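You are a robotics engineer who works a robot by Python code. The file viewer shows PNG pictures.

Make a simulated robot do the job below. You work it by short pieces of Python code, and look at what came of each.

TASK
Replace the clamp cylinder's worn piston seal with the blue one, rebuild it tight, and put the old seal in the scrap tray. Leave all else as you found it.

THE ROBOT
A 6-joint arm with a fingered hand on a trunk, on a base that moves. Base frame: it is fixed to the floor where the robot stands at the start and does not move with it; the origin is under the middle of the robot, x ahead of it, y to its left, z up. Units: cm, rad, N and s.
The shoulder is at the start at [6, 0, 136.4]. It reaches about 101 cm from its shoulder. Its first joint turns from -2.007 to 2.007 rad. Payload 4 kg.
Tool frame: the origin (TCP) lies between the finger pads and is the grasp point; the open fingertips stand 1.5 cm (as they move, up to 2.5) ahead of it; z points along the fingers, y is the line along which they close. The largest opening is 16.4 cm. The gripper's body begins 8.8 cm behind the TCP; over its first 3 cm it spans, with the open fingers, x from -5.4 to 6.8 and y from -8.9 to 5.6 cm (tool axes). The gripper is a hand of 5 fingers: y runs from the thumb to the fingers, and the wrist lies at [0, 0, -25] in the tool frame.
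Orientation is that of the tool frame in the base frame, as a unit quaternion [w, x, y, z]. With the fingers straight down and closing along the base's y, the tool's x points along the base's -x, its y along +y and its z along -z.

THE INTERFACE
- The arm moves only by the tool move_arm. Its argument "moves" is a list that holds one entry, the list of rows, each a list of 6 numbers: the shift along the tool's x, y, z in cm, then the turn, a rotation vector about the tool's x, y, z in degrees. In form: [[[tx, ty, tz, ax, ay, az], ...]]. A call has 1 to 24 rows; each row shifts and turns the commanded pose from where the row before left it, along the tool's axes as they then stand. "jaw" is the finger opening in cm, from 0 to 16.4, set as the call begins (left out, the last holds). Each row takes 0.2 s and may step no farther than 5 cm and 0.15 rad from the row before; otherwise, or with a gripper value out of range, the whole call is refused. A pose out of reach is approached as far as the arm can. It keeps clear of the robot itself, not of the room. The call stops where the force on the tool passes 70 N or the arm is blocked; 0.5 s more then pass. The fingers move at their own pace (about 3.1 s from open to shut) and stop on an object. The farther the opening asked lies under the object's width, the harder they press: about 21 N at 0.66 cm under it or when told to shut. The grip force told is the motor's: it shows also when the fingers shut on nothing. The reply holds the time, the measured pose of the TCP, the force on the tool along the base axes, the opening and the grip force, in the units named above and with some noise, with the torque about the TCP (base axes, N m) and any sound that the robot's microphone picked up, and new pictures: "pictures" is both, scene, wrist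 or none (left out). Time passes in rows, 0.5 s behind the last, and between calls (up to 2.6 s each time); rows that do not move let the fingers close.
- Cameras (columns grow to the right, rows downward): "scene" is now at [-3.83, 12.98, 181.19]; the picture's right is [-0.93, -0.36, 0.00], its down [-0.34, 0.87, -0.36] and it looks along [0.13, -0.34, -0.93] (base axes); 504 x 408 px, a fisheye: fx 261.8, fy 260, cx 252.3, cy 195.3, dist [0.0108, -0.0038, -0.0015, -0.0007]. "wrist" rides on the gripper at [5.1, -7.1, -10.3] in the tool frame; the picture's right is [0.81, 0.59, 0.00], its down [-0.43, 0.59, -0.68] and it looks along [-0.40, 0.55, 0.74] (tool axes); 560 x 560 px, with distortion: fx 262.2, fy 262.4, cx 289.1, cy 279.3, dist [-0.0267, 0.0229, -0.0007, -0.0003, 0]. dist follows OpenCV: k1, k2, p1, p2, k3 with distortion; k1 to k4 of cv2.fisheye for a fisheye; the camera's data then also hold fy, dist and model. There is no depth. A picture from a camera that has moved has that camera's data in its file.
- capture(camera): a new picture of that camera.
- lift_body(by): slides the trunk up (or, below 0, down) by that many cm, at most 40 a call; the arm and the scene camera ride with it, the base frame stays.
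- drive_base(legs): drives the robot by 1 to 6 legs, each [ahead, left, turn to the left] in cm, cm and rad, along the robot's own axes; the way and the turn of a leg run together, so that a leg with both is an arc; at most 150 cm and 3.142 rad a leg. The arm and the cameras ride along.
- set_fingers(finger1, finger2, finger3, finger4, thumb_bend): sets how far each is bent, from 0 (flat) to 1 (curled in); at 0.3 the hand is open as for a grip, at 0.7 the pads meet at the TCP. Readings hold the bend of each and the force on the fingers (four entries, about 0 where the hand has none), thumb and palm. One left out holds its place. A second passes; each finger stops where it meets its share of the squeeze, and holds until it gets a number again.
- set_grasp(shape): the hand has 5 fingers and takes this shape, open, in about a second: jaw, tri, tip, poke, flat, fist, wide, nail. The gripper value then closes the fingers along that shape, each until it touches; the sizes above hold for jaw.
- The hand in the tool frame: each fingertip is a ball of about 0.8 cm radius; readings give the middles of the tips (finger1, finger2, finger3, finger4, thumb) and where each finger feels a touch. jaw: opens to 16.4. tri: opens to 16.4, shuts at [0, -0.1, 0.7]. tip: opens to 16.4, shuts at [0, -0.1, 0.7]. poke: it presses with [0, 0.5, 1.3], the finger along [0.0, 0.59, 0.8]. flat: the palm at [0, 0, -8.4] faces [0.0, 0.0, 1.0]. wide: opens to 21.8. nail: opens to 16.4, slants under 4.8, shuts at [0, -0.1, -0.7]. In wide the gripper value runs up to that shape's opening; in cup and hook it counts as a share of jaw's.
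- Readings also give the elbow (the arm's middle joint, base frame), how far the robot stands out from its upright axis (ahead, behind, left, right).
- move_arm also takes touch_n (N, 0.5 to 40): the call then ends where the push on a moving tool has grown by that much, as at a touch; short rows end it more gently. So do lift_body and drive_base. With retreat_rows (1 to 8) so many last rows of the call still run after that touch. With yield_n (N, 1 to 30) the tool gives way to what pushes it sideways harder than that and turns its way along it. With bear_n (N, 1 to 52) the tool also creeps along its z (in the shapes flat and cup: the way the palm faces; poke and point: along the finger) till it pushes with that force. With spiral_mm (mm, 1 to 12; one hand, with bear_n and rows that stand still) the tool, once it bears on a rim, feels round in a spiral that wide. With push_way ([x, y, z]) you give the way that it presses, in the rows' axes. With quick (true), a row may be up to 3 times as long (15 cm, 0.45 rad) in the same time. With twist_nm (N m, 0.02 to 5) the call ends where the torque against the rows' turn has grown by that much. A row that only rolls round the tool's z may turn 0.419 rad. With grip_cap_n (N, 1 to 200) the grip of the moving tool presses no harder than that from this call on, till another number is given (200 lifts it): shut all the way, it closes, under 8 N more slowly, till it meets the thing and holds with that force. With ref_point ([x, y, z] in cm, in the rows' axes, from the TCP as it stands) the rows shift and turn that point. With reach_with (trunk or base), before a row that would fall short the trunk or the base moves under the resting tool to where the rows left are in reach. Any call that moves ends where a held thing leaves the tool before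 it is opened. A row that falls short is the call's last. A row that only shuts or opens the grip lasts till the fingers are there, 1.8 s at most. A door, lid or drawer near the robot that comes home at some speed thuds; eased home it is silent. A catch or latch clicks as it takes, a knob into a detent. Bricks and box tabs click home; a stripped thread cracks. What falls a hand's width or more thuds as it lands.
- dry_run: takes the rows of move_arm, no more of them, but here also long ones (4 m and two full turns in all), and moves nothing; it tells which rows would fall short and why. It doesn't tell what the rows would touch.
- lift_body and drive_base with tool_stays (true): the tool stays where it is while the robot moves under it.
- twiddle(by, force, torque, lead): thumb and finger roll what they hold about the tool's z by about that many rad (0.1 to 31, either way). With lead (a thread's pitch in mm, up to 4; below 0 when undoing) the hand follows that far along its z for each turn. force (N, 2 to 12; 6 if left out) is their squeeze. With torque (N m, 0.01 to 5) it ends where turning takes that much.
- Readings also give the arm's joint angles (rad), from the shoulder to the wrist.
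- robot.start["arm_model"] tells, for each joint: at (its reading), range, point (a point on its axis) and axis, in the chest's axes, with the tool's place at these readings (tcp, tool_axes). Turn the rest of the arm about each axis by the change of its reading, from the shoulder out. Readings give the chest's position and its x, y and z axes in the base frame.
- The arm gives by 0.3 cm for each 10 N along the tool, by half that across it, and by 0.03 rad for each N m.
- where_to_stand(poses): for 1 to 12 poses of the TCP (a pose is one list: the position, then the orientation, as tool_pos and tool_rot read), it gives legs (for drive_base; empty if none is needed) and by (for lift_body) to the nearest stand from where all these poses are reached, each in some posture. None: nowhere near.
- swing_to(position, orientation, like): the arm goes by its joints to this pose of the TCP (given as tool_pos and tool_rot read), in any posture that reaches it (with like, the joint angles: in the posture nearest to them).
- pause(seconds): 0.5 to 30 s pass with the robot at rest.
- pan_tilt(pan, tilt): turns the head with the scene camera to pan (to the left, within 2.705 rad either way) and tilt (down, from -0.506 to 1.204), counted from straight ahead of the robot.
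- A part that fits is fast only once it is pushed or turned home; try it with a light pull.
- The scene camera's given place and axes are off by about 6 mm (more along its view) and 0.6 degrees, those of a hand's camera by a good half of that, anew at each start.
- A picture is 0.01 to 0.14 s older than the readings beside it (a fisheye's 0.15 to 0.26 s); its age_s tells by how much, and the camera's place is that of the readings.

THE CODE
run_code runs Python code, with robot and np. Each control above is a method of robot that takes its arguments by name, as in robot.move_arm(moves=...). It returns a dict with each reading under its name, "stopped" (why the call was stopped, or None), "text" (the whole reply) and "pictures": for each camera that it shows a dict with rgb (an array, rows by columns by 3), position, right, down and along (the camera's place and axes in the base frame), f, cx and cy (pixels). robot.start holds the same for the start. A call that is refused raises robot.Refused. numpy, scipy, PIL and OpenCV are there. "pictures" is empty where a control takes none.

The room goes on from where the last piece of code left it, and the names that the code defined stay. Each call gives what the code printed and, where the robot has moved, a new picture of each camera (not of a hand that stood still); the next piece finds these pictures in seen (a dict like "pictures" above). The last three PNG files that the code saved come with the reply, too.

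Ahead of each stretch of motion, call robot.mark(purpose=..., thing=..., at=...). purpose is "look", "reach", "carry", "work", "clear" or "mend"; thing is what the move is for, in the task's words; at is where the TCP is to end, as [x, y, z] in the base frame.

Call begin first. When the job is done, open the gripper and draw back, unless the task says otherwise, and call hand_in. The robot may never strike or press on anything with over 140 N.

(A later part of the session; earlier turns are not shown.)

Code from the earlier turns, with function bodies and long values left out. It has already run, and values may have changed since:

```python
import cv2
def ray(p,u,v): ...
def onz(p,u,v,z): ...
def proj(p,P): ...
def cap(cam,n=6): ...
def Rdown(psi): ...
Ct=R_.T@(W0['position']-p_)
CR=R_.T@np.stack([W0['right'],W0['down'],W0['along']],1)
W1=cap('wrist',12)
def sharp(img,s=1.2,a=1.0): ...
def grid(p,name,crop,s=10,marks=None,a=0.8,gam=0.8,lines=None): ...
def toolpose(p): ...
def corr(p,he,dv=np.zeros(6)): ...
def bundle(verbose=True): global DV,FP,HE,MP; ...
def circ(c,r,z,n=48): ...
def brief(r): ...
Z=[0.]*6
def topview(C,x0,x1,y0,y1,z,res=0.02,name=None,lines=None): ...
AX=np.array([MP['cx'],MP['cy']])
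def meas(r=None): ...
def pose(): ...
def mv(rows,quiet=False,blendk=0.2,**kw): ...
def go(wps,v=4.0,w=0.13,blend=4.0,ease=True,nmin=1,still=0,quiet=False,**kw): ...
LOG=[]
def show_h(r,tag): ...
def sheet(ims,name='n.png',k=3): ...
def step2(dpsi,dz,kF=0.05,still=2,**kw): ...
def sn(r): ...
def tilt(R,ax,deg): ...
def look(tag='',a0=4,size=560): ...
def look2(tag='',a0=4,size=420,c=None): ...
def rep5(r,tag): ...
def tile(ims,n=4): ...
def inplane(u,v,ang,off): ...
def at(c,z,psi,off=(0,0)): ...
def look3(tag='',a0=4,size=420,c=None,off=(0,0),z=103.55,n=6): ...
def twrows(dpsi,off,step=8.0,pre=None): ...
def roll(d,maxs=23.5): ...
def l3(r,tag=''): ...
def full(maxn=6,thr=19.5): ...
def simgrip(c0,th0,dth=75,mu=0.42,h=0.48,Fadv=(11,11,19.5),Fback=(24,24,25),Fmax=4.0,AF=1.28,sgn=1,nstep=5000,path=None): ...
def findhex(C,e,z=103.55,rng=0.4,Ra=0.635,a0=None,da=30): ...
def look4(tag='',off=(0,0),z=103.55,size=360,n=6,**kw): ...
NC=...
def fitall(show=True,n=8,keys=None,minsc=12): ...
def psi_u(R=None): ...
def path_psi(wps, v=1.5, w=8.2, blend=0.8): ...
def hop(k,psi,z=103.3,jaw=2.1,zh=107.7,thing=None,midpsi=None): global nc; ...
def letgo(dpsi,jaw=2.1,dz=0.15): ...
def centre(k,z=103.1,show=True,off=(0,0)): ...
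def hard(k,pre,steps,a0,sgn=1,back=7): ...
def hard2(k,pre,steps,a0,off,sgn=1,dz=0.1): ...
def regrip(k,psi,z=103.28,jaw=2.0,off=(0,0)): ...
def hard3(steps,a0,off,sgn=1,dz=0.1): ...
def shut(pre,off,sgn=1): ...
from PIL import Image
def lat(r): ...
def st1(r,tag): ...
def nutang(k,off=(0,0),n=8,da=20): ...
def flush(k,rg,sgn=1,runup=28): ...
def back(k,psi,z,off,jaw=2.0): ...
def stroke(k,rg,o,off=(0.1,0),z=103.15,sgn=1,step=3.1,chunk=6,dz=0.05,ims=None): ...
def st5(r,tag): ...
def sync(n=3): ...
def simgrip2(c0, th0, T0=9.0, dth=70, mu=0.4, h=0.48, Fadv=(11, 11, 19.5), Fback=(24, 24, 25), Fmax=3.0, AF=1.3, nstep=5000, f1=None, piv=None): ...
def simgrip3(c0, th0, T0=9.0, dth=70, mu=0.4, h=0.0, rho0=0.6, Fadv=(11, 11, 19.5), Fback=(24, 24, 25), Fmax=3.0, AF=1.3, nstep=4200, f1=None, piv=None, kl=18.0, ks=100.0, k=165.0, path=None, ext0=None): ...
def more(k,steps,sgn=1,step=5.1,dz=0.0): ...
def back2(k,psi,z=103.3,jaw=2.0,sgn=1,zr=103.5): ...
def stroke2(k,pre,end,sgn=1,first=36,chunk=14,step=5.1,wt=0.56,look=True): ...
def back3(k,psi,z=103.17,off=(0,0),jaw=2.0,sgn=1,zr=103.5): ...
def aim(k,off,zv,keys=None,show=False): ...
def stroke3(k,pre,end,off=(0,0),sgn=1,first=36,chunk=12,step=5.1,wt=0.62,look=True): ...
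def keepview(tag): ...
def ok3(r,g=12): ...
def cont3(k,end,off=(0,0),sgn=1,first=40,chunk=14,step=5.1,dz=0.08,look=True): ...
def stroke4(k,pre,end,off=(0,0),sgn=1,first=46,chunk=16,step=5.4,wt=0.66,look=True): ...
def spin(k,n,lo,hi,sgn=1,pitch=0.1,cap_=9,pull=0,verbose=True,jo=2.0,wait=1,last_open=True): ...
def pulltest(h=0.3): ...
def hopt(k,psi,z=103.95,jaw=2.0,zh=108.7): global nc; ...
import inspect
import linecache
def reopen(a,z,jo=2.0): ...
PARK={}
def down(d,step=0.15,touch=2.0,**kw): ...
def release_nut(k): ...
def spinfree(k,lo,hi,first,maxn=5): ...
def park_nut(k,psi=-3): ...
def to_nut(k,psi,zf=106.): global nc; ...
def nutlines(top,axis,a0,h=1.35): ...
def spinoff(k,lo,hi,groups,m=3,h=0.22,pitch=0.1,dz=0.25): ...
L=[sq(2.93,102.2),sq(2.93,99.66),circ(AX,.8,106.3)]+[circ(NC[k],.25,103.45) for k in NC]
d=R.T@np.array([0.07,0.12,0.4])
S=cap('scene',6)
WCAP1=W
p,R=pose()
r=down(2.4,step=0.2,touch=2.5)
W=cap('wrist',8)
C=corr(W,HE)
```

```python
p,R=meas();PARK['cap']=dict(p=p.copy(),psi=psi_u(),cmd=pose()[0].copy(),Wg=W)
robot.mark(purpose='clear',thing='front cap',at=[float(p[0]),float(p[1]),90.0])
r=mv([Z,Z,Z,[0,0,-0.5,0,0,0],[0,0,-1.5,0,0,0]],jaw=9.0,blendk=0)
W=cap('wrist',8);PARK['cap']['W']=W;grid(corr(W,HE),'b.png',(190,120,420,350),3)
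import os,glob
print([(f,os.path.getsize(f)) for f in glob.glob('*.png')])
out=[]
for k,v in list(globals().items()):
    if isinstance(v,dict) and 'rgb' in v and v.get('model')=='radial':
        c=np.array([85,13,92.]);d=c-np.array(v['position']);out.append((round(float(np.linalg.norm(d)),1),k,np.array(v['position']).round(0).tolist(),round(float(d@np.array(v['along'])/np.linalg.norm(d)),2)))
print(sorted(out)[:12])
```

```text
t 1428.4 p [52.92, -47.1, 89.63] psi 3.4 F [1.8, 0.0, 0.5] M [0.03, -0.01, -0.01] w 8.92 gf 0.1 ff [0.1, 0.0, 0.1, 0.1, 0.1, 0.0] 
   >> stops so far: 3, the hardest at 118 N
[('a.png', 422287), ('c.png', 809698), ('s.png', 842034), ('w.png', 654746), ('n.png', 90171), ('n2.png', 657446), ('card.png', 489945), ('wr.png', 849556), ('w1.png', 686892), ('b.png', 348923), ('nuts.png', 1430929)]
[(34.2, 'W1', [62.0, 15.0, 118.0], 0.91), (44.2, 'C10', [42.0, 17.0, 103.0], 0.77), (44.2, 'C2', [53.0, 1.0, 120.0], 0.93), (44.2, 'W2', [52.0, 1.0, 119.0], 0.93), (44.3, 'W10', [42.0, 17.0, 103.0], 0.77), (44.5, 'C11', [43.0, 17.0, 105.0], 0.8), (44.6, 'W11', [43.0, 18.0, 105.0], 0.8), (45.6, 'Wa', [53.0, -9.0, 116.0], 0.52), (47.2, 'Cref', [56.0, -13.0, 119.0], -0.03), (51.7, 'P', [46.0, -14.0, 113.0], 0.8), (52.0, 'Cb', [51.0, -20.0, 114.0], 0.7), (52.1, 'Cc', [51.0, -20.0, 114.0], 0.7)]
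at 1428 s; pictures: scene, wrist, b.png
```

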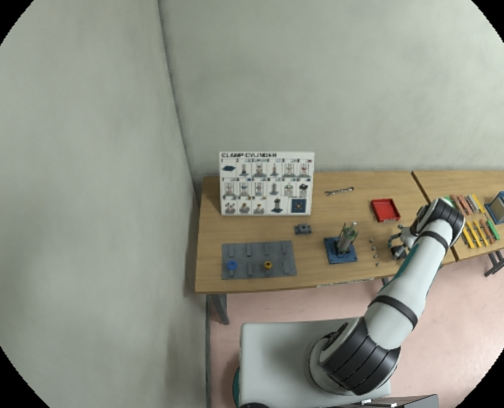

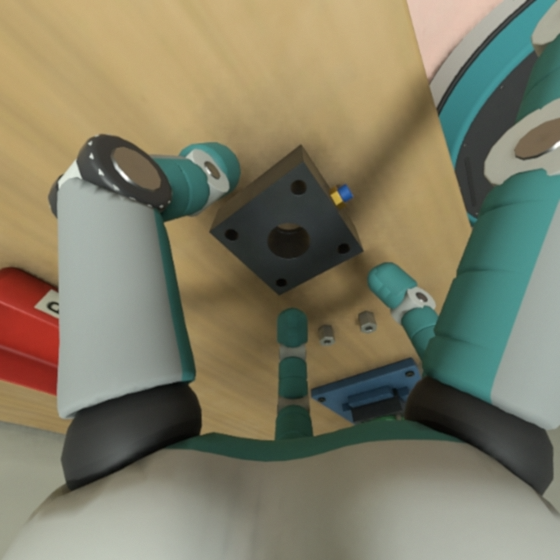

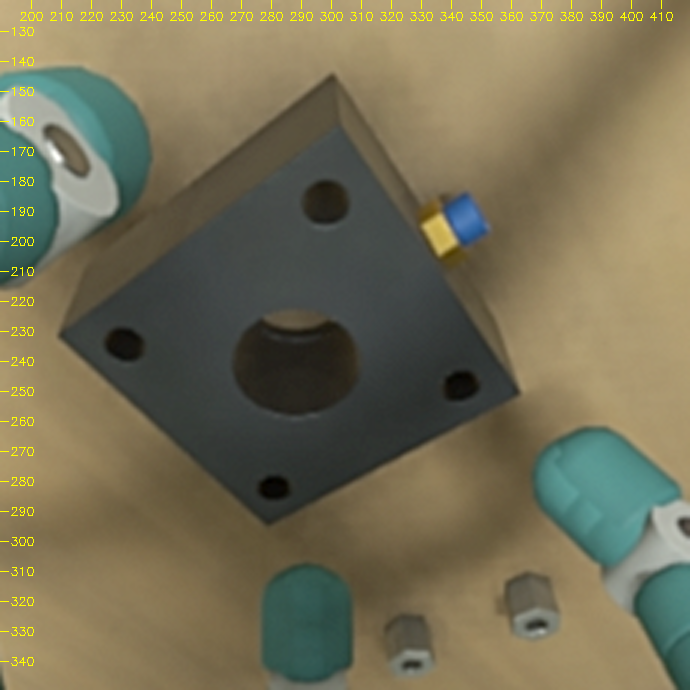

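```python
im=Image.open('card.png');print(im.size);im.save('a.png')
Image.fromarray(cv2.resize(sharp(W1['rgb'],a=0.8),None,fx=2.4,fy=2.4,interpolation=cv2.INTER_CUBIC)).save('b.png')
```

```text
(1320, 690)
at 1428 s; pictures: a.png, b.png
```

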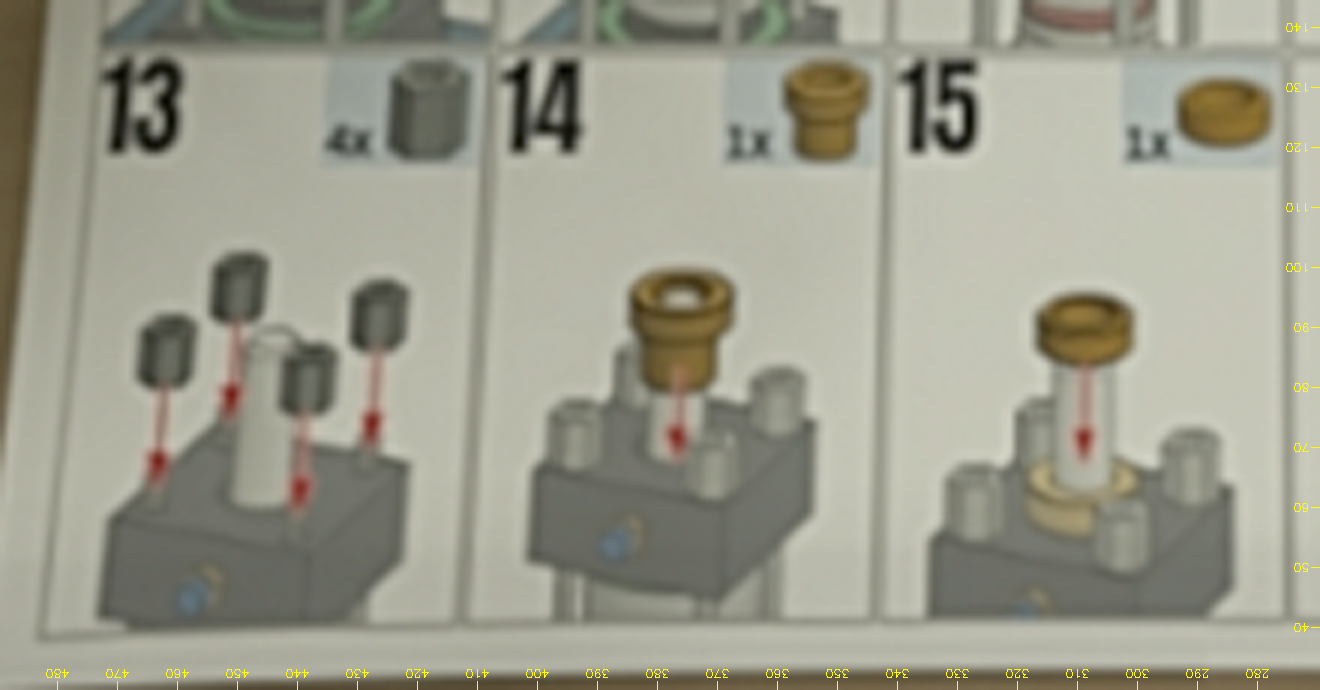

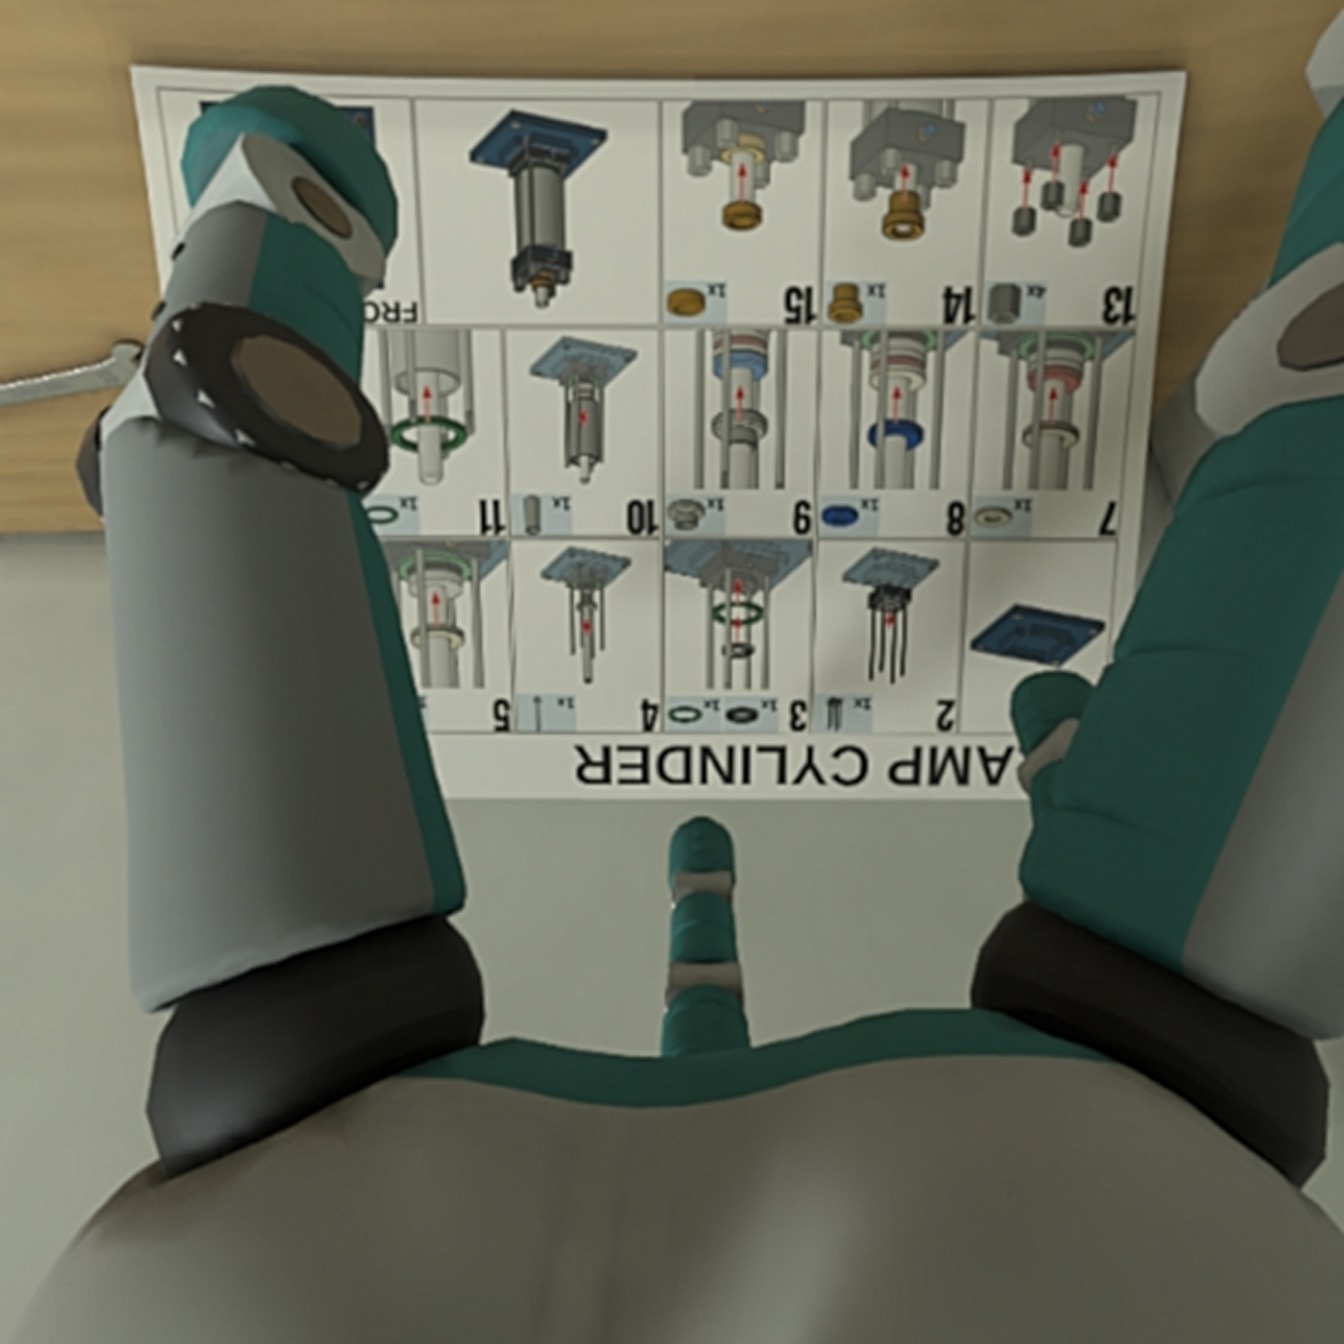

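```python
def crop180(p,c,s):
    x0,y0,x1,y1=c;im=sharp(p['rgb'],a=1.0)[y0:y1,x0:x1][::-1,::-1];return cv2.resize(np.ascontiguousarray(im),None,fx=s,fy=s,interpolation=cv2.INTER_LANCZOS4)
Image.fromarray(crop180(W1,(155,222,345,308),7.5)).save('a.png')
Image.fromarray(crop180(W1,(275,134,475,226),7.3)).save('b.png')
Image.fromarray(crop180(W1,(150,134,280,226),9)).save('c.png')
```

```text
at 1428 s; pictures: a.png, b.png, c.png
```

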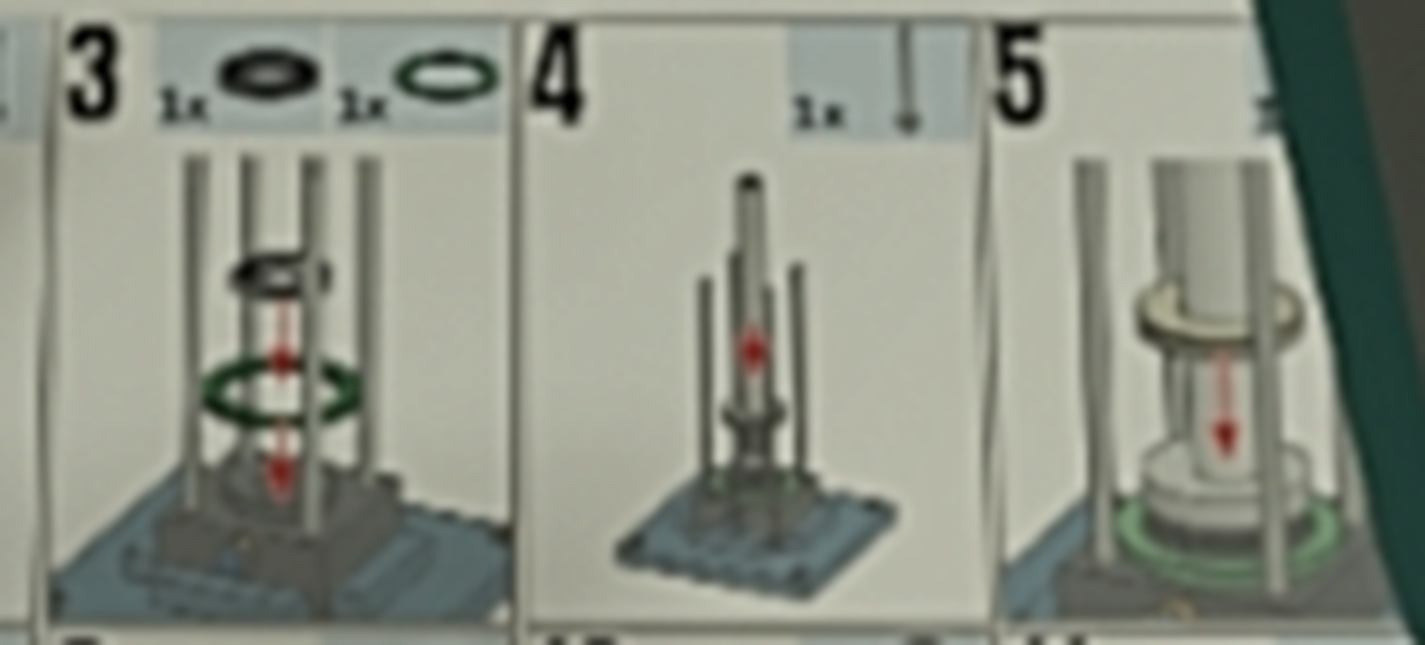

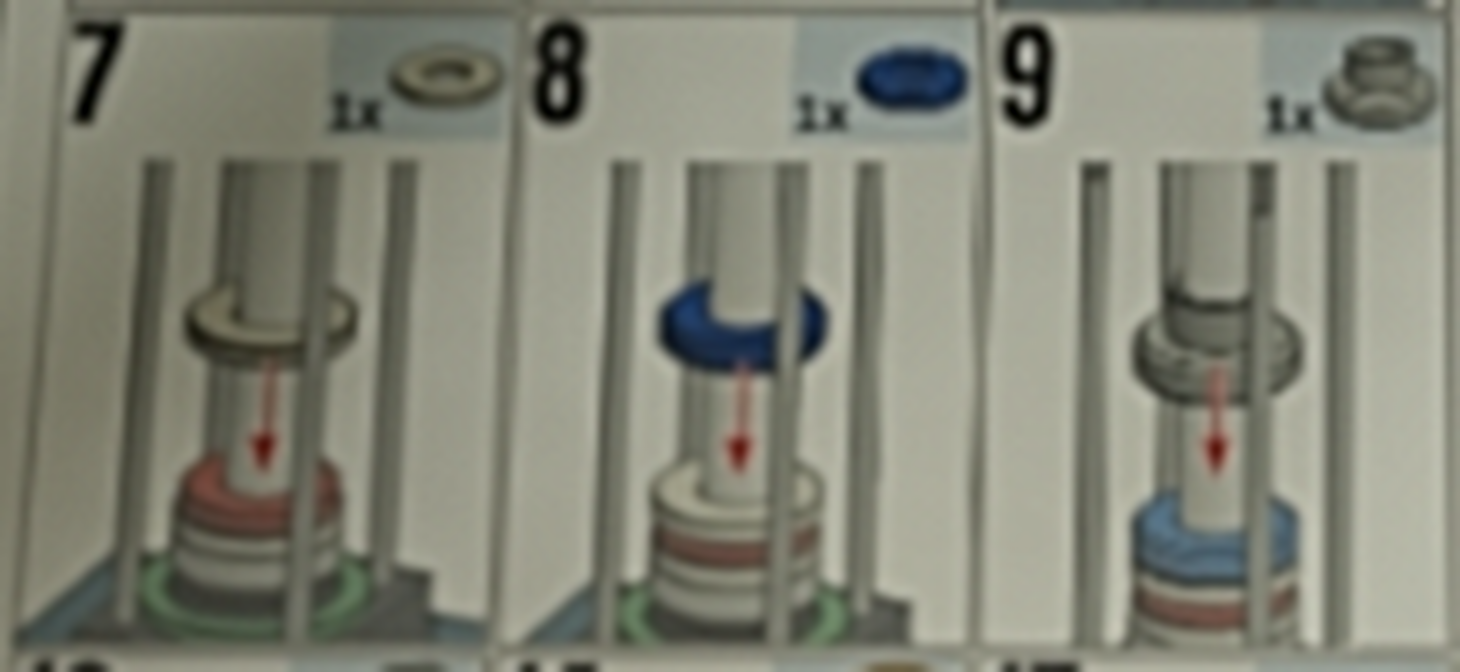

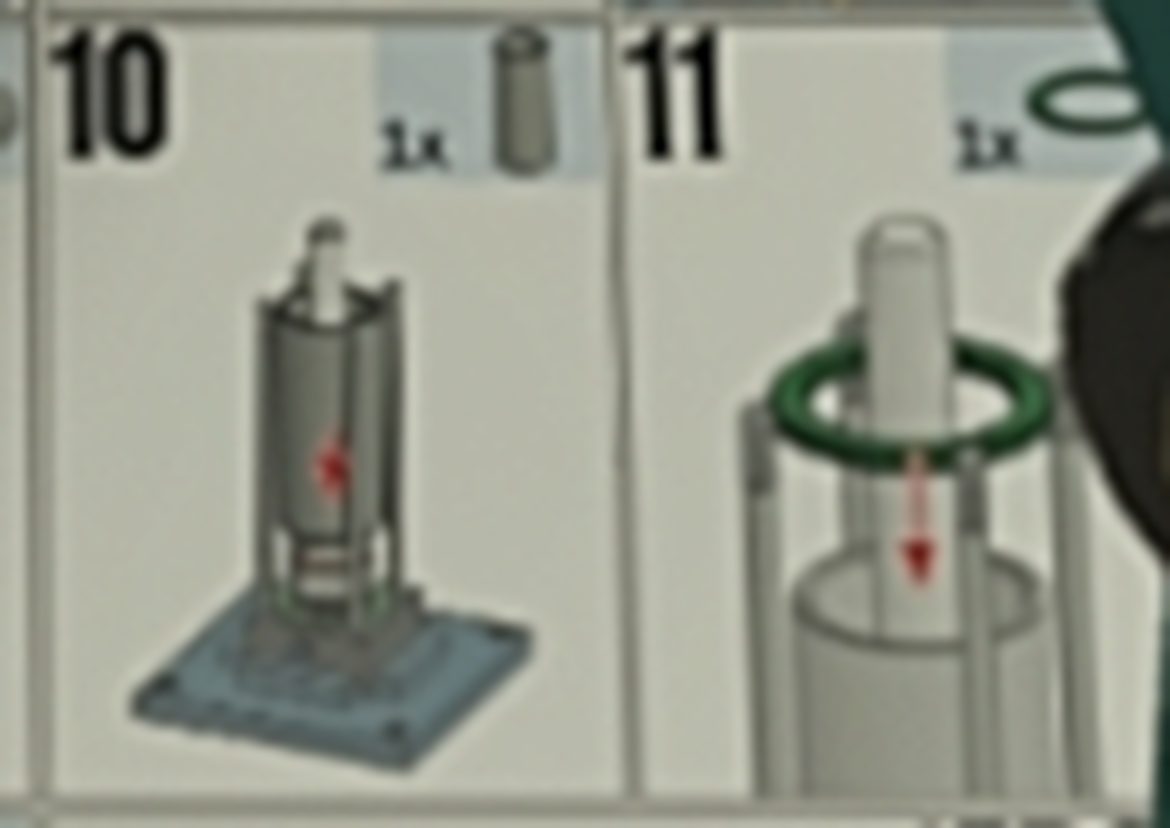

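```python
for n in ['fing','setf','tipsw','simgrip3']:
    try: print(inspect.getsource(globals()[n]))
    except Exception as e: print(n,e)
print(CR,Ct)
Wt=dict(W);Wt['position']=np.array(Ct,float);Wt['right'],Wt['down'],Wt['along']=np.array(CR).T
for uv in [(290,446),(290,460),(240,445),(340,436),(205,436),(410,422)]:
    print(uv,[ (lambda q:(round(float(np.hypot(q[0],q[1])),2),round(float(np.degrees(np.arctan2(q[1],q[0]))%360))))(onz(Wt,*uv,z)) for z in(-8.4,-8.8)])
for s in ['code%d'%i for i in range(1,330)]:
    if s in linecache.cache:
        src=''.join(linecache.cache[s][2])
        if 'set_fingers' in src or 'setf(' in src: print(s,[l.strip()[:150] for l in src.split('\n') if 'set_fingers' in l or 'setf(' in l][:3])
```

```text
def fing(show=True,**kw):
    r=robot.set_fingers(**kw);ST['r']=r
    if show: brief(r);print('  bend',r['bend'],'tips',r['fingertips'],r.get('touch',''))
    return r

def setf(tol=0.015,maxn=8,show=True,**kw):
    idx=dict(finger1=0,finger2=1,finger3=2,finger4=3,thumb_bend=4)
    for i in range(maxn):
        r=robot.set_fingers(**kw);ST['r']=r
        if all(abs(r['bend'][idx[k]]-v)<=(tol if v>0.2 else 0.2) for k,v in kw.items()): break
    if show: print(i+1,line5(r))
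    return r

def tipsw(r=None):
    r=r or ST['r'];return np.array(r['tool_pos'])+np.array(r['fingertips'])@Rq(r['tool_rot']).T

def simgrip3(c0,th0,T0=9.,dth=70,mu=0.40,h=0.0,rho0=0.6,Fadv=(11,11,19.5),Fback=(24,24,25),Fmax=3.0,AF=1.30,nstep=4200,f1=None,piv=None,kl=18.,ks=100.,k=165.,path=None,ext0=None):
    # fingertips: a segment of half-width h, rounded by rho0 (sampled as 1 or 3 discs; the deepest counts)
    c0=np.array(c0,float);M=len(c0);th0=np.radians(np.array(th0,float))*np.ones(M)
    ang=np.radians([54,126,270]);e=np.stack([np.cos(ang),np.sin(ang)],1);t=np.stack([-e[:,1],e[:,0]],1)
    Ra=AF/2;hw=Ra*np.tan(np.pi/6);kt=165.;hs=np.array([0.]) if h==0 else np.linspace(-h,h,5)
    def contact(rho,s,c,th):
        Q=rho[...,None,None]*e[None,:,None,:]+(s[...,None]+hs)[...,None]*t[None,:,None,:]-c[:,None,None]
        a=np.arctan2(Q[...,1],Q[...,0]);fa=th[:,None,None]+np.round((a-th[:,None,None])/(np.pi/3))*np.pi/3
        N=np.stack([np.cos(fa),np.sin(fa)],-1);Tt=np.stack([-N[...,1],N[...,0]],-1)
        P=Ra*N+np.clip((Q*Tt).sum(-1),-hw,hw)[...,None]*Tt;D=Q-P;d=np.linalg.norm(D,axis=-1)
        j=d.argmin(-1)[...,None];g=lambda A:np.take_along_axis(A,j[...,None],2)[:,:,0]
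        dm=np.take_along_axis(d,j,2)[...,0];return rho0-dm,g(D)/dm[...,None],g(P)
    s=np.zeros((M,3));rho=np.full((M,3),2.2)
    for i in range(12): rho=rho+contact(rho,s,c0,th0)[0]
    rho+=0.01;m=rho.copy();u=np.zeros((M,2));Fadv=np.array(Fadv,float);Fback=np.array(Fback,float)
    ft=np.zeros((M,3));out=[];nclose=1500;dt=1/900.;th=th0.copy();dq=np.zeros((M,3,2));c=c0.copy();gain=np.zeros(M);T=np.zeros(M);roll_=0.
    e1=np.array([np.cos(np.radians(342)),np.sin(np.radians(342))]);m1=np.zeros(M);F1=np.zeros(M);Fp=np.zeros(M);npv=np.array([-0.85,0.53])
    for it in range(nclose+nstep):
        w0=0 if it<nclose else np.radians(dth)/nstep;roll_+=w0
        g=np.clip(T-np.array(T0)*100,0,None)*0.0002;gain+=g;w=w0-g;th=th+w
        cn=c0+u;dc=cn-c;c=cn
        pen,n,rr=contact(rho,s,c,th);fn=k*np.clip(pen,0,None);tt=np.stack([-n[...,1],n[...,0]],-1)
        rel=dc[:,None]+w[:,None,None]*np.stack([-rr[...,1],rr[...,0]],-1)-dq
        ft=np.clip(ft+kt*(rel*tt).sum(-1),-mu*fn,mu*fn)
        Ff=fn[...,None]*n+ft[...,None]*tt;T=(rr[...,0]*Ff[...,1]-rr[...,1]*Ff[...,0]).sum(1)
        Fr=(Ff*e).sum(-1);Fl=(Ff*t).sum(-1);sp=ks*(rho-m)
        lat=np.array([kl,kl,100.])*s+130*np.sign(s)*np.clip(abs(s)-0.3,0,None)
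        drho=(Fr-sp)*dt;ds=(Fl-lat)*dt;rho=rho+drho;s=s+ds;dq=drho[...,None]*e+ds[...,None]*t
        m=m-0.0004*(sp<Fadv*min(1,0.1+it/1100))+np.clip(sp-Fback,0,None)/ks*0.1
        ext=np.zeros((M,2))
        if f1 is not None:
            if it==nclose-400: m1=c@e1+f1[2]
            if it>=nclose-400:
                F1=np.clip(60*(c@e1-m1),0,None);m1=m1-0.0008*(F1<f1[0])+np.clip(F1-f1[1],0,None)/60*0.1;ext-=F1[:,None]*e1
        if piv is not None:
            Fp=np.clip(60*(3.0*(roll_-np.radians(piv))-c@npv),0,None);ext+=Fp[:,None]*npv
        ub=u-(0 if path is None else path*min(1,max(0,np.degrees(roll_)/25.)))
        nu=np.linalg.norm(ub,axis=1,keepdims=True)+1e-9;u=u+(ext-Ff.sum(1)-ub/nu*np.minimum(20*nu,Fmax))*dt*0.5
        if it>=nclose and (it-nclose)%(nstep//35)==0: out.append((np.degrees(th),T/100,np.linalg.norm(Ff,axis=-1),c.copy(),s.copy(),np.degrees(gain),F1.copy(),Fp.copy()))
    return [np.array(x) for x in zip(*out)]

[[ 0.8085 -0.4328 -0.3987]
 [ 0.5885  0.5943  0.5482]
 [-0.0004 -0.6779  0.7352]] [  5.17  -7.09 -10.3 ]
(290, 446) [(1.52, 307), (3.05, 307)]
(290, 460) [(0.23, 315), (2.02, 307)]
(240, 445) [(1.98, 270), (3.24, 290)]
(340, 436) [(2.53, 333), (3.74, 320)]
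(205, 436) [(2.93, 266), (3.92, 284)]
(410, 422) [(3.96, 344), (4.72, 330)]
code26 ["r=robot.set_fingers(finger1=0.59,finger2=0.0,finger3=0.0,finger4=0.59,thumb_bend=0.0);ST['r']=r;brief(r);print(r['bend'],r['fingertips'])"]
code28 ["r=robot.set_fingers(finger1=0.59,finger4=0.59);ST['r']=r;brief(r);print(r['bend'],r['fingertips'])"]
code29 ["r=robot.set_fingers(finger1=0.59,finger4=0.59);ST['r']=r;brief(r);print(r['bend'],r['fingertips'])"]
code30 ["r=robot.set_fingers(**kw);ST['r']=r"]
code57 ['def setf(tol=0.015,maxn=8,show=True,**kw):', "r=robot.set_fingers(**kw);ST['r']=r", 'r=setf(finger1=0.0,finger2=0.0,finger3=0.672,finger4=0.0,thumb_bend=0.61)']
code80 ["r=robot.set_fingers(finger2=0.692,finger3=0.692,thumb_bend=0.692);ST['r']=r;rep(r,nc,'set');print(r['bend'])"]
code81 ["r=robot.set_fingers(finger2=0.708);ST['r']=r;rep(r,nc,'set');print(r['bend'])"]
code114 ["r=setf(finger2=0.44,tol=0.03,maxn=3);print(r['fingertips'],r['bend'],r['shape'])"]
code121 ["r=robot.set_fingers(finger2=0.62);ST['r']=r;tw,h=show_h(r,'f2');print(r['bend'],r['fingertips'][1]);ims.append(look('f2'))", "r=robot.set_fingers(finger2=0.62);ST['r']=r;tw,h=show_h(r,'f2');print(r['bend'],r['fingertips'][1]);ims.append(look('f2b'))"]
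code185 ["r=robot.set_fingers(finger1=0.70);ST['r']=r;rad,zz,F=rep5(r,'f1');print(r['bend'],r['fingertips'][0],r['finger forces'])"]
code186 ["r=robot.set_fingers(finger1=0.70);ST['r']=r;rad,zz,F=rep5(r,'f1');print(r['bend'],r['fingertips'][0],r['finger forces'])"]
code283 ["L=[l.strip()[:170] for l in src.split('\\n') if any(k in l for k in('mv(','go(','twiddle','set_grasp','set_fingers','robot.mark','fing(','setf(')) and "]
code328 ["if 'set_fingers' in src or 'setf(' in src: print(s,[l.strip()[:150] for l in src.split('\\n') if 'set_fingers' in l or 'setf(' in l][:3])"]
at 1428 s; pictures: none, as the robot has not moved
```

```python
Wt=corr(Wt,HE)
def onplane(uv,phi,off):
    o,d=ray(Wt,*uv);t=np.array([-np.sin(np.radians(phi)),np.cos(np.radians(phi)),0]);e=np.array([np.cos(np.radians(phi)),np.sin(np.radians(phi)),0])
    s=(off-o@t)/(d@t);P=o+s*d;return np.array([P@e,P[2]]).round(2)
for nm,pip,dip,r_ in [('r5.4',(133,167),(212,166),5.4),('r3.94',(166,185),(235,193),3.94),('r1.85',(215,217),(267,227),1.85),('r1.2',(226,236),(277,238),1.2),('r9 (W1)',(123,165),(134,85),9)]:
    print(nm,[ (onplane(pip,270,o).tolist(),onplane(dip,270,o-0.2).tolist()) for o in(0.9,1.1,1.3)])
print('f1 .27',[ (onplane((489,157),342,-o).tolist(),onplane((476,75),342,-o+0.2).tolist()) for o in(0.9,1.1,1.3)])
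print('f1 0',[ (onplane((540,140),342,-o).tolist()) for o in(0.9,1.1,1.3)])
print('f2 r5.4',[ (onplane((424,298),54,-o+0.2).tolist()) for o in(0.9,1.1,1.3)])
print('f2 r1.3',[ (onplane((403,331),54,-o).tolist(),onplane((355,277),54,-o+0.2).tolist()) for o in(0.9,1.1,1.3)])
print('thumb base',[onplane(uv,270,0).tolist() for uv in((120,420),(120,450),(130,440))])
print('f1 base',[onplane(uv,342,0).tolist() for uv in((480,420),(490,440))])
pts=[]
for t,r in LOG:
    for i in range(5):
        q=r['fingertips'][i];pts.append((r['shape'],i==4,r['bend'][i],np.hypot(q[0],q[1]),q[2]))
for sh in('tip','jaw','tri'):
    A=np.array([p[2:] for p in pts if p[0]==sh])
    if len(A):
        print(sh,[(round(b,2),A[abs(A[:,0]-b)<0.026][:,1:].mean(0).round(2).tolist()) for b in np.arange(0,1.01,0.05) if (abs(A[:,0]-b)<0.026).any()])
```

```text
r5.4 [([7.32, -4.67], [5.92, -1.06]), ([7.31, -4.97], [5.97, -1.52]), ([7.29, -5.26], [6.03, -1.98])]
r3.94 [([6.64, -4.3], [4.76, -1.16]), ([6.66, -4.62], [4.87, -1.61]), ([6.68, -4.93], [4.98, -2.06])]
r1.85 [([5.21, -3.77], [2.91, -1.07]), ([5.31, -4.11], [3.11, -1.53]), ([5.4, -4.45], [3.31, -1.99])]
r1.2 [([4.7, -4.1], [2.24, -1.07]), ([4.82, -4.43], [2.48, -1.52]), ([4.94, -4.75], [2.71, -1.98])]
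r9 (W1) [([7.45, -4.87], [8.75, -1.32]), ([7.43, -5.15], [8.67, -1.77]), ([7.41, -5.44], [8.58, -2.21])]
f1 .27 [([7.65, -4.89], [9.03, -1.59]), ([7.6, -5.15], [8.92, -1.98]), ([7.56, -5.41], [8.82, -2.37])]
f1 0 [[8.18, -5.44], [8.12, -5.67], [8.05, -5.9]]
f2 r5.4 [[6.91, -1.1], [6.64, -1.36], [6.37, -1.61]]
f2 r1.3 [([4.45, -3.86], [2.95, -0.81]), ([4.25, -4.05], [2.79, -1.07]), ([4.04, -4.23], [2.63, -1.33])]
thumb base [[4.99, -8.87], [4.8, -9.24], [4.71, -9.09]]
f1 base [[4.84, -8.84], [4.84, -9.12]]
tip [(np.float64(0.0), [11.81, -1.07]), (np.float64(0.05), [11.48, -0.69]), (np.float64(0.1), [11.41, -0.61]), (np.float64(0.15), [10.56, -0.04]), (np.float64(0.2), [10.15, 0.2]), (np.float64(0.25), [9.5, 0.46]), (np.float64(0.3), [9.31, 0.49]), (np.float64(0.6), [2.26, 0.62]), (np.float64(0.65), [1.56, 0.63]), (np.float64(0.7), [1.21, 0.61])]
jaw [(np.float64(0.6), [2.25, 0.61]), (np.float64(0.65), [1.74, 0.62]), (np.float64(0.7), [0.96, 0.58])]
at 1428 s; pictures: none, as the robot has not moved
```

```python
C=corr(WCAP1,HE)
a=topview(C,53.5,60.5,-23,-16,99.66,res=0.01,lines=[circ(AX,r_,99.66) for r_ in(1.9,2.55)])
b=topview(C,53.5,60.5,-23,-16,99.66,res=0.01)
Image.fromarray(np.hstack([a[:700,:700],b[:700,:700]])).save('a.png')
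best=[]
for k,v in list(globals().items()):
    if isinstance(v,dict) and 'rgb' in v and v.get('model')=='radial':
        for nm,c in(('seal',np.array([49.7,27.6,87.])),('holder',np.array([68,-3.7,87.6]))):
            d=c-np.array(v['position'])
            if d@np.array(v['along'])>0.7*np.linalg.norm(d): best.append((nm,round(float(np.linalg.norm(d)),1),k,proj(v,c)[0].round().tolist()))
print(sorted([b for b in best if b[0]=='seal'])[:6]);print(sorted([b for b in best if b[0]=='holder'])[:10])
```

```text
[('seal', 58.0, 'W5', [486.0, 334.0]), ('seal', 58.1, 'C5', [488.0, 332.0]), ('seal', 58.6, 'C6', [461.0, 341.0]), ('seal', 58.6, 'W6', [457.0, 345.0]), ('seal', 58.9, 'C8', [440.0, 349.0]), ('seal', 58.9, 'Cx', [441.0, 348.0])]
[('holder', 32.7, 'Wa', [428.0, 136.0]), ('holder', 35.1, 'P', [374.0, 265.0]), ('holder', 35.3, 'Cb', [448.0, 213.0]), ('holder', 35.3, 'Cc', [448.0, 213.0]), ('holder', 35.8, 'C2', [262.0, 152.0]), ('holder', 35.8, 'W2', [260.0, 154.0]), ('holder', 36.2, 'Ca', [400.0, 265.0]), ('holder', 36.2, 'Wb', [445.0, 226.0]), ('holder', 36.3, 'C10', [261.0, 386.0]), ('holder', 36.6, 'W10', [259.0, 388.0])]
at 1428 s; pictures: a.png
```

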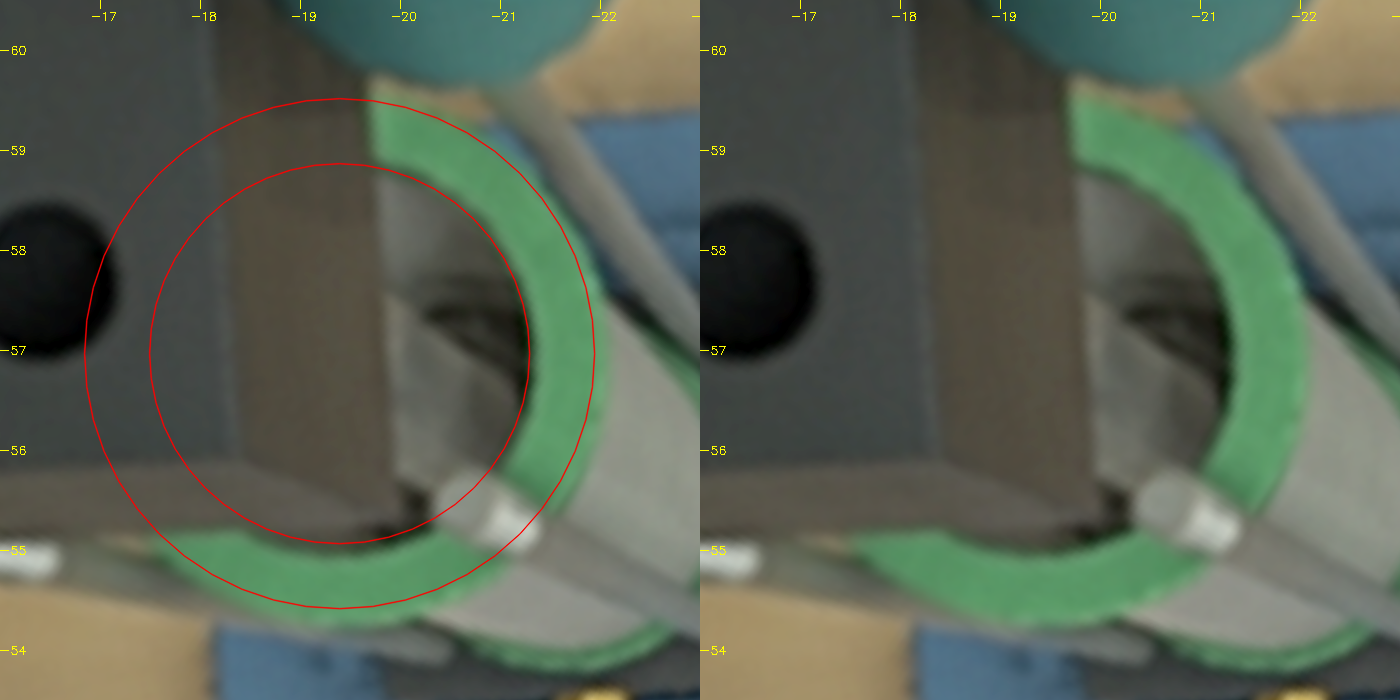

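```python
PSR=-59.4;Rr=Rdown(PSR)
robot.mark(purpose='reach',thing='piston rod',at=[float(AX[0]),float(AX[1]),105.2])
p,R=pose()
r=go([((p[0],p[1],94),R)],v=2.5,ease=False,quiet=True)
r=go([((p[0]+0.5,p[1]+2,107),Rdown(-15)),((AX[0],AX[1]-6,110),Rdown(-48)),((AX[0],AX[1],109.8),Rr),((AX[0],AX[1],108.2),Rr)],v=3.6,blend=2.5,jaw=3.2,still=1)
W=cap('wrist',10);C=corr(W,HE);WR0=W
L=[circ(AX,.8,106.2),circ(AX,2.0,99.66),circ(AX,2.6,99.66)]+[circ(NC[k],.25,103.45) for k in NC]
sheet([grid(C,None,(240,130,345,275),7),grid(C,None,(240,130,345,275),7,lines=[proj(C,l) for l in L])],k=2)
```

```text
t 1433.1 p [56.94, -19.35, 108.21] psi -59.3 F [0.8, -0.6, -0.5] M [0.02, 0.01, -0.04] w 3.05 gf 0.1 ff [0.1, 0.0, 0.0, 0.0, 0.0, 0.1] 
   >> stops so far: 3, the hardest at 118 N
at 1433 s; pictures: scene, wrist, n.png
```

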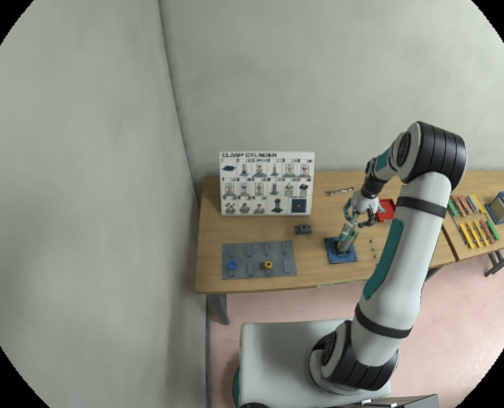

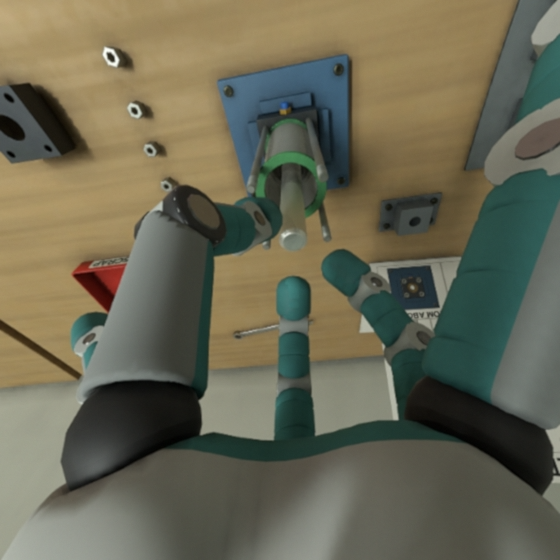

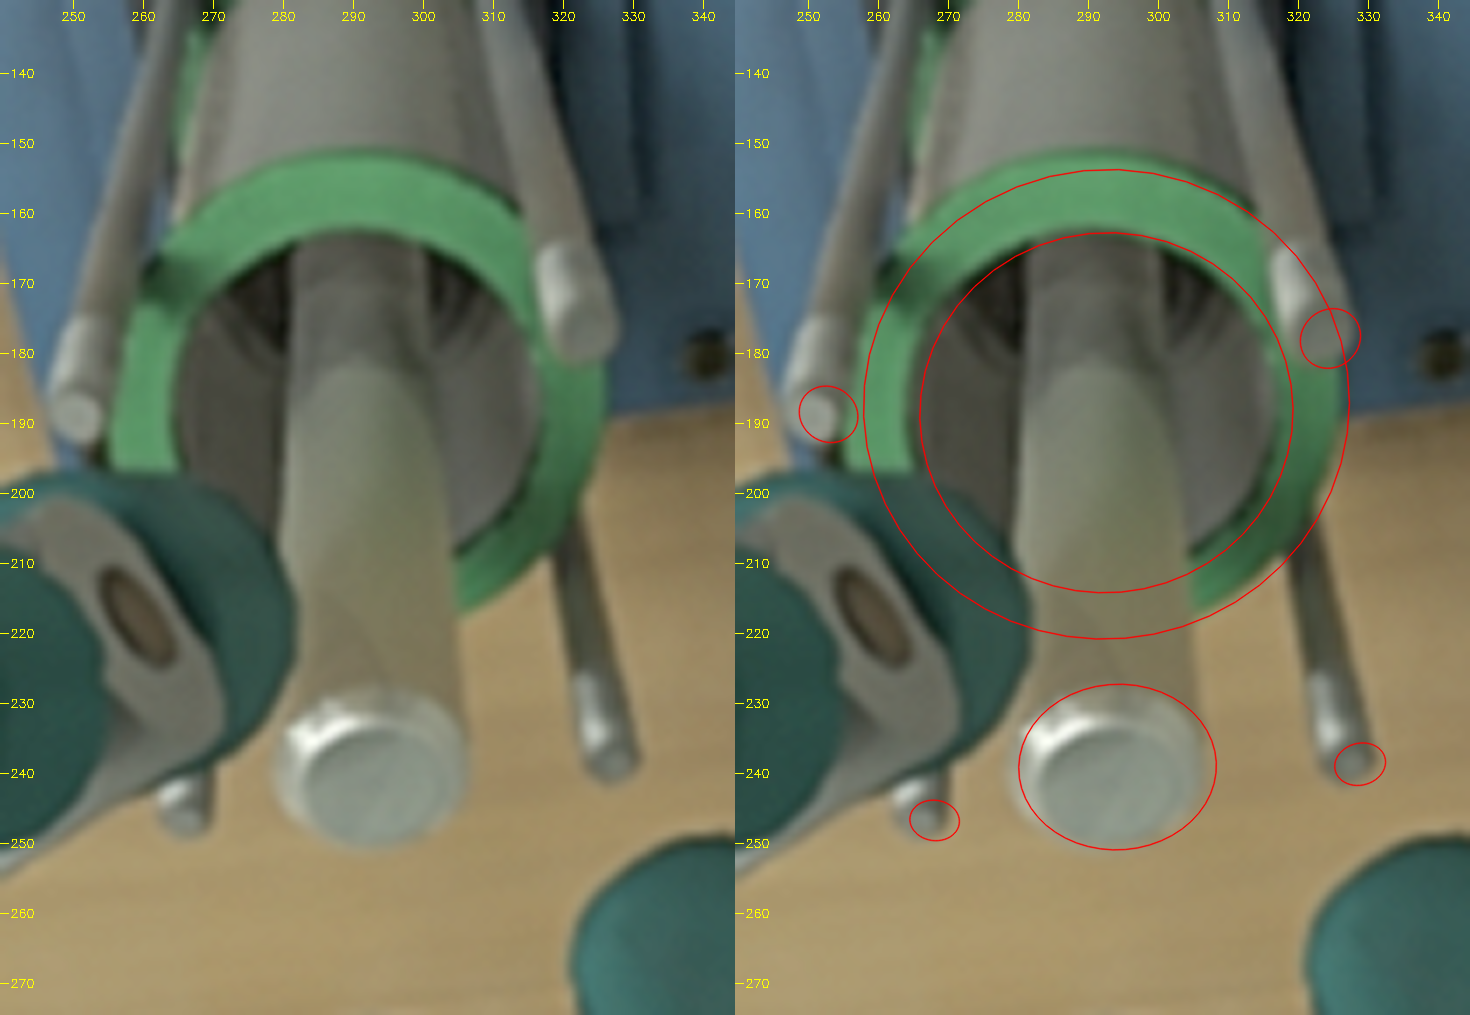

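```python
q=onz(C,292.6,241.6,106.4);pc,Rc=toolpose(W);print(q,pc,pose()[0])
tgt=pose()[0]+(q-pc);tgt[2]=105.25;print(tgt)
r=go([(tgt,Rr)],v=1.5,touch_n=4,quiet=True);brief(r)
r=mv([Z]*4,jaw=0.0,grip_cap_n=15,quiet=True);r=full(thr=13.5);brief(r);print(r['touch'])
WRG=cap('wrist',8);PROD_ON=(pose()[0].copy(),meas()[0].copy(),psi_u())
robot.mark(purpose='work',thing='piston rod (draw the piston out of the barrel)',at=[float(tgt[0]),float(tgt[1]),122.5])
r=mv([[0,0,-0.15,0,0,0]]*4+[[0,0,-0.25,0,0,0]]*2+[Z]*2,touch_n=9,blendk=0);print(r['touch'])
W=cap('wrist',8)
sheet([grid(corr(w,HE),None,(235,90,355,300),5,lines=[proj(corr(w,HE),l) for l in L[1:]]) for w in(WRG,W)],k=2)
```

```text
[ 56.96477949 -19.48173263 106.4       ] [ 56.997887   -19.44960726 108.25196796] [ 56.96272517 -19.3829207  108.202     ]
[ 56.92961766 -19.41504608 105.25      ]
t 1434.6 p [56.86, -19.37, 105.13] psi -59.3 F [-0.2, 0.1, -1.1] M [0.0, 0.03, -0.01] w 3.05 gf 0.1 ff [0.0, 0.0, 0.0, 0.0, 0.1, 0.0] 
   >> stops so far: 3, the hardest at 118 N
t 1437.7 p [56.89, -19.45, 105.19] psi -59.3 F [-0.03, -0.17, 0.08] M [0.02, 0.03, 0.01] w 1.03 gf 14.8 ff [0.1, 9.0, 9.0, 0.1, 14.5, 0.0] 
   >> stops so far: 3, the hardest at 118 N
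[None, [0.48, 0.66, 0.61], [-0.5, 0.78, 0.75], None, [-0.01, -0.61, 0.64]]
t 1439.8 p [56.92, -19.3, 106.37] psi -59.3 F [0.01, 0.04, -3.27] M [-0.02, -0.02, 0.0] w 1.03 gf 14.8 ff [0.0, 9.0, 8.9, 0.0, 14.3, 0.0] 
   >> stops so far: 3, the hardest at 118 N
[None, [0.49, 0.79, 0.61], [-0.49, 0.7, 0.69], None, [-0.06, -0.71, 0.66]]
at 1440 s; pictures: scene, wrist, n.png
```

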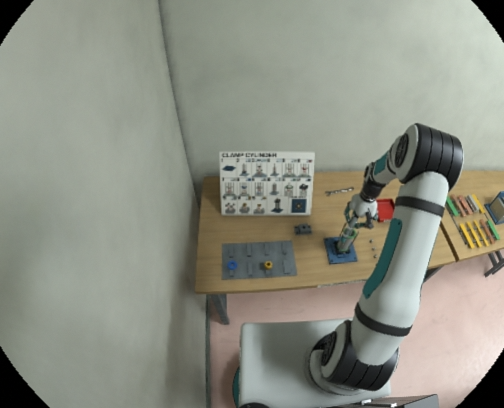

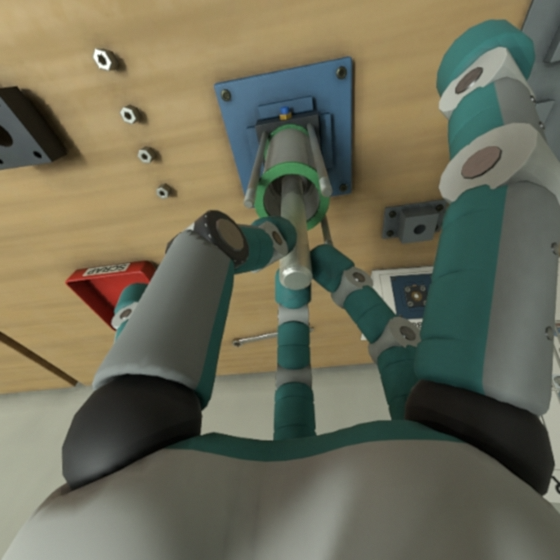

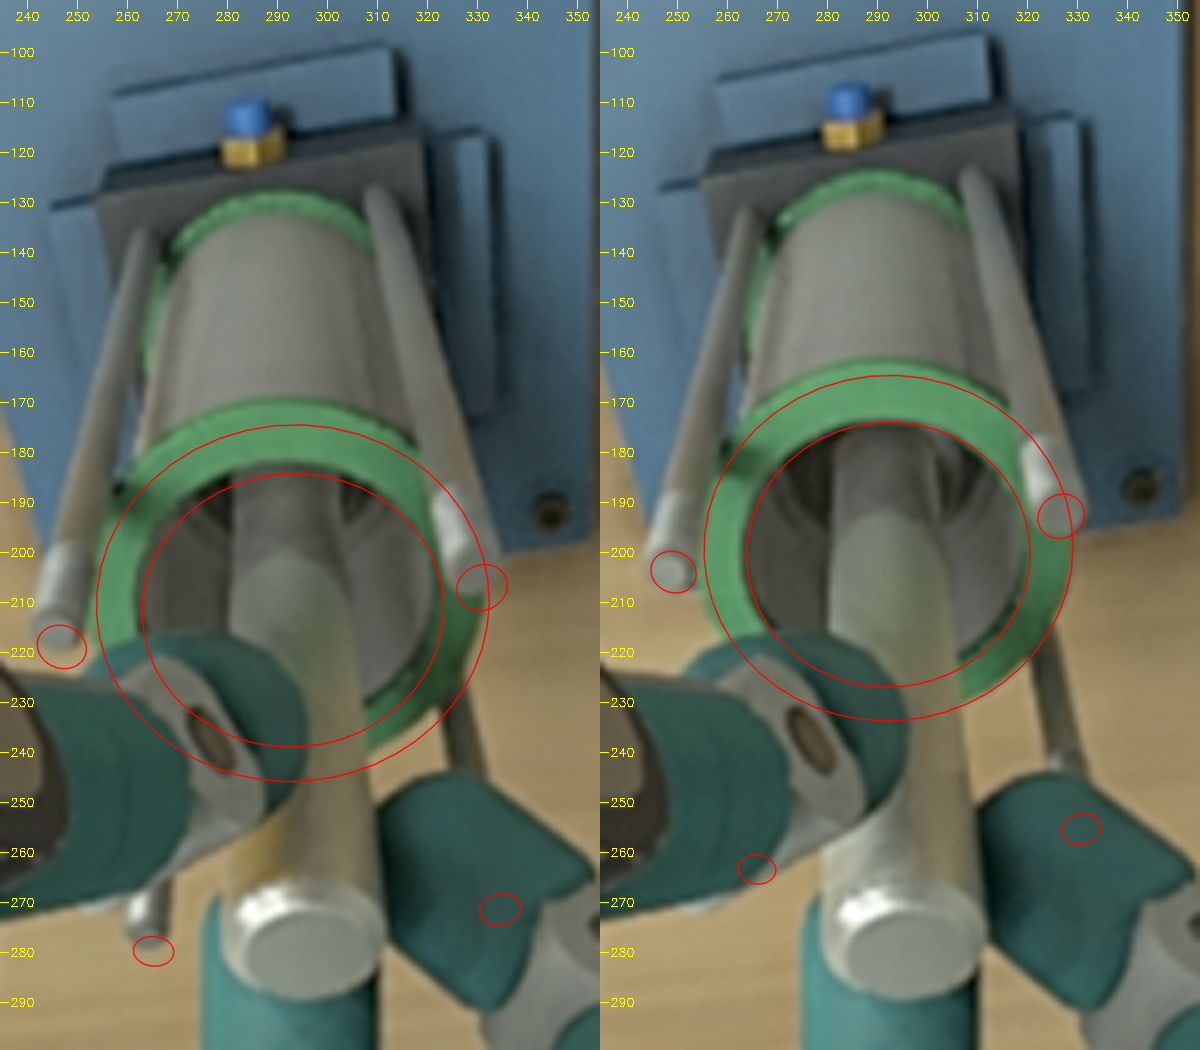

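```python
r=mv([[0,0,-0.5,0,0,0]]*10+[[0,0,-0.35,0,0,0]]*4,touch_n=3,blendk=0)
W=cap('wrist',8);C=corr(W,HE)
sheet([grid(C,None,(245,100,340,230),7),grid(C,None,(245,100,340,230),7,lines=[proj(C,l) for l in L[1:]])],k=2)
```

```text
t 1443.0 p [56.84, -19.44, 112.95] psi -59.3 F [-0.1, 0.0, -3.2] M [-0.02, 0.01, 0.02] w 1.03 gf 14.3 ff [0.1, 9.1, 8.8, 0.1, 13.7, 0.0] 
   >> stops so far: 3, the hardest at 118 N
at 1443 s; pictures: scene, wrist, n.png
```

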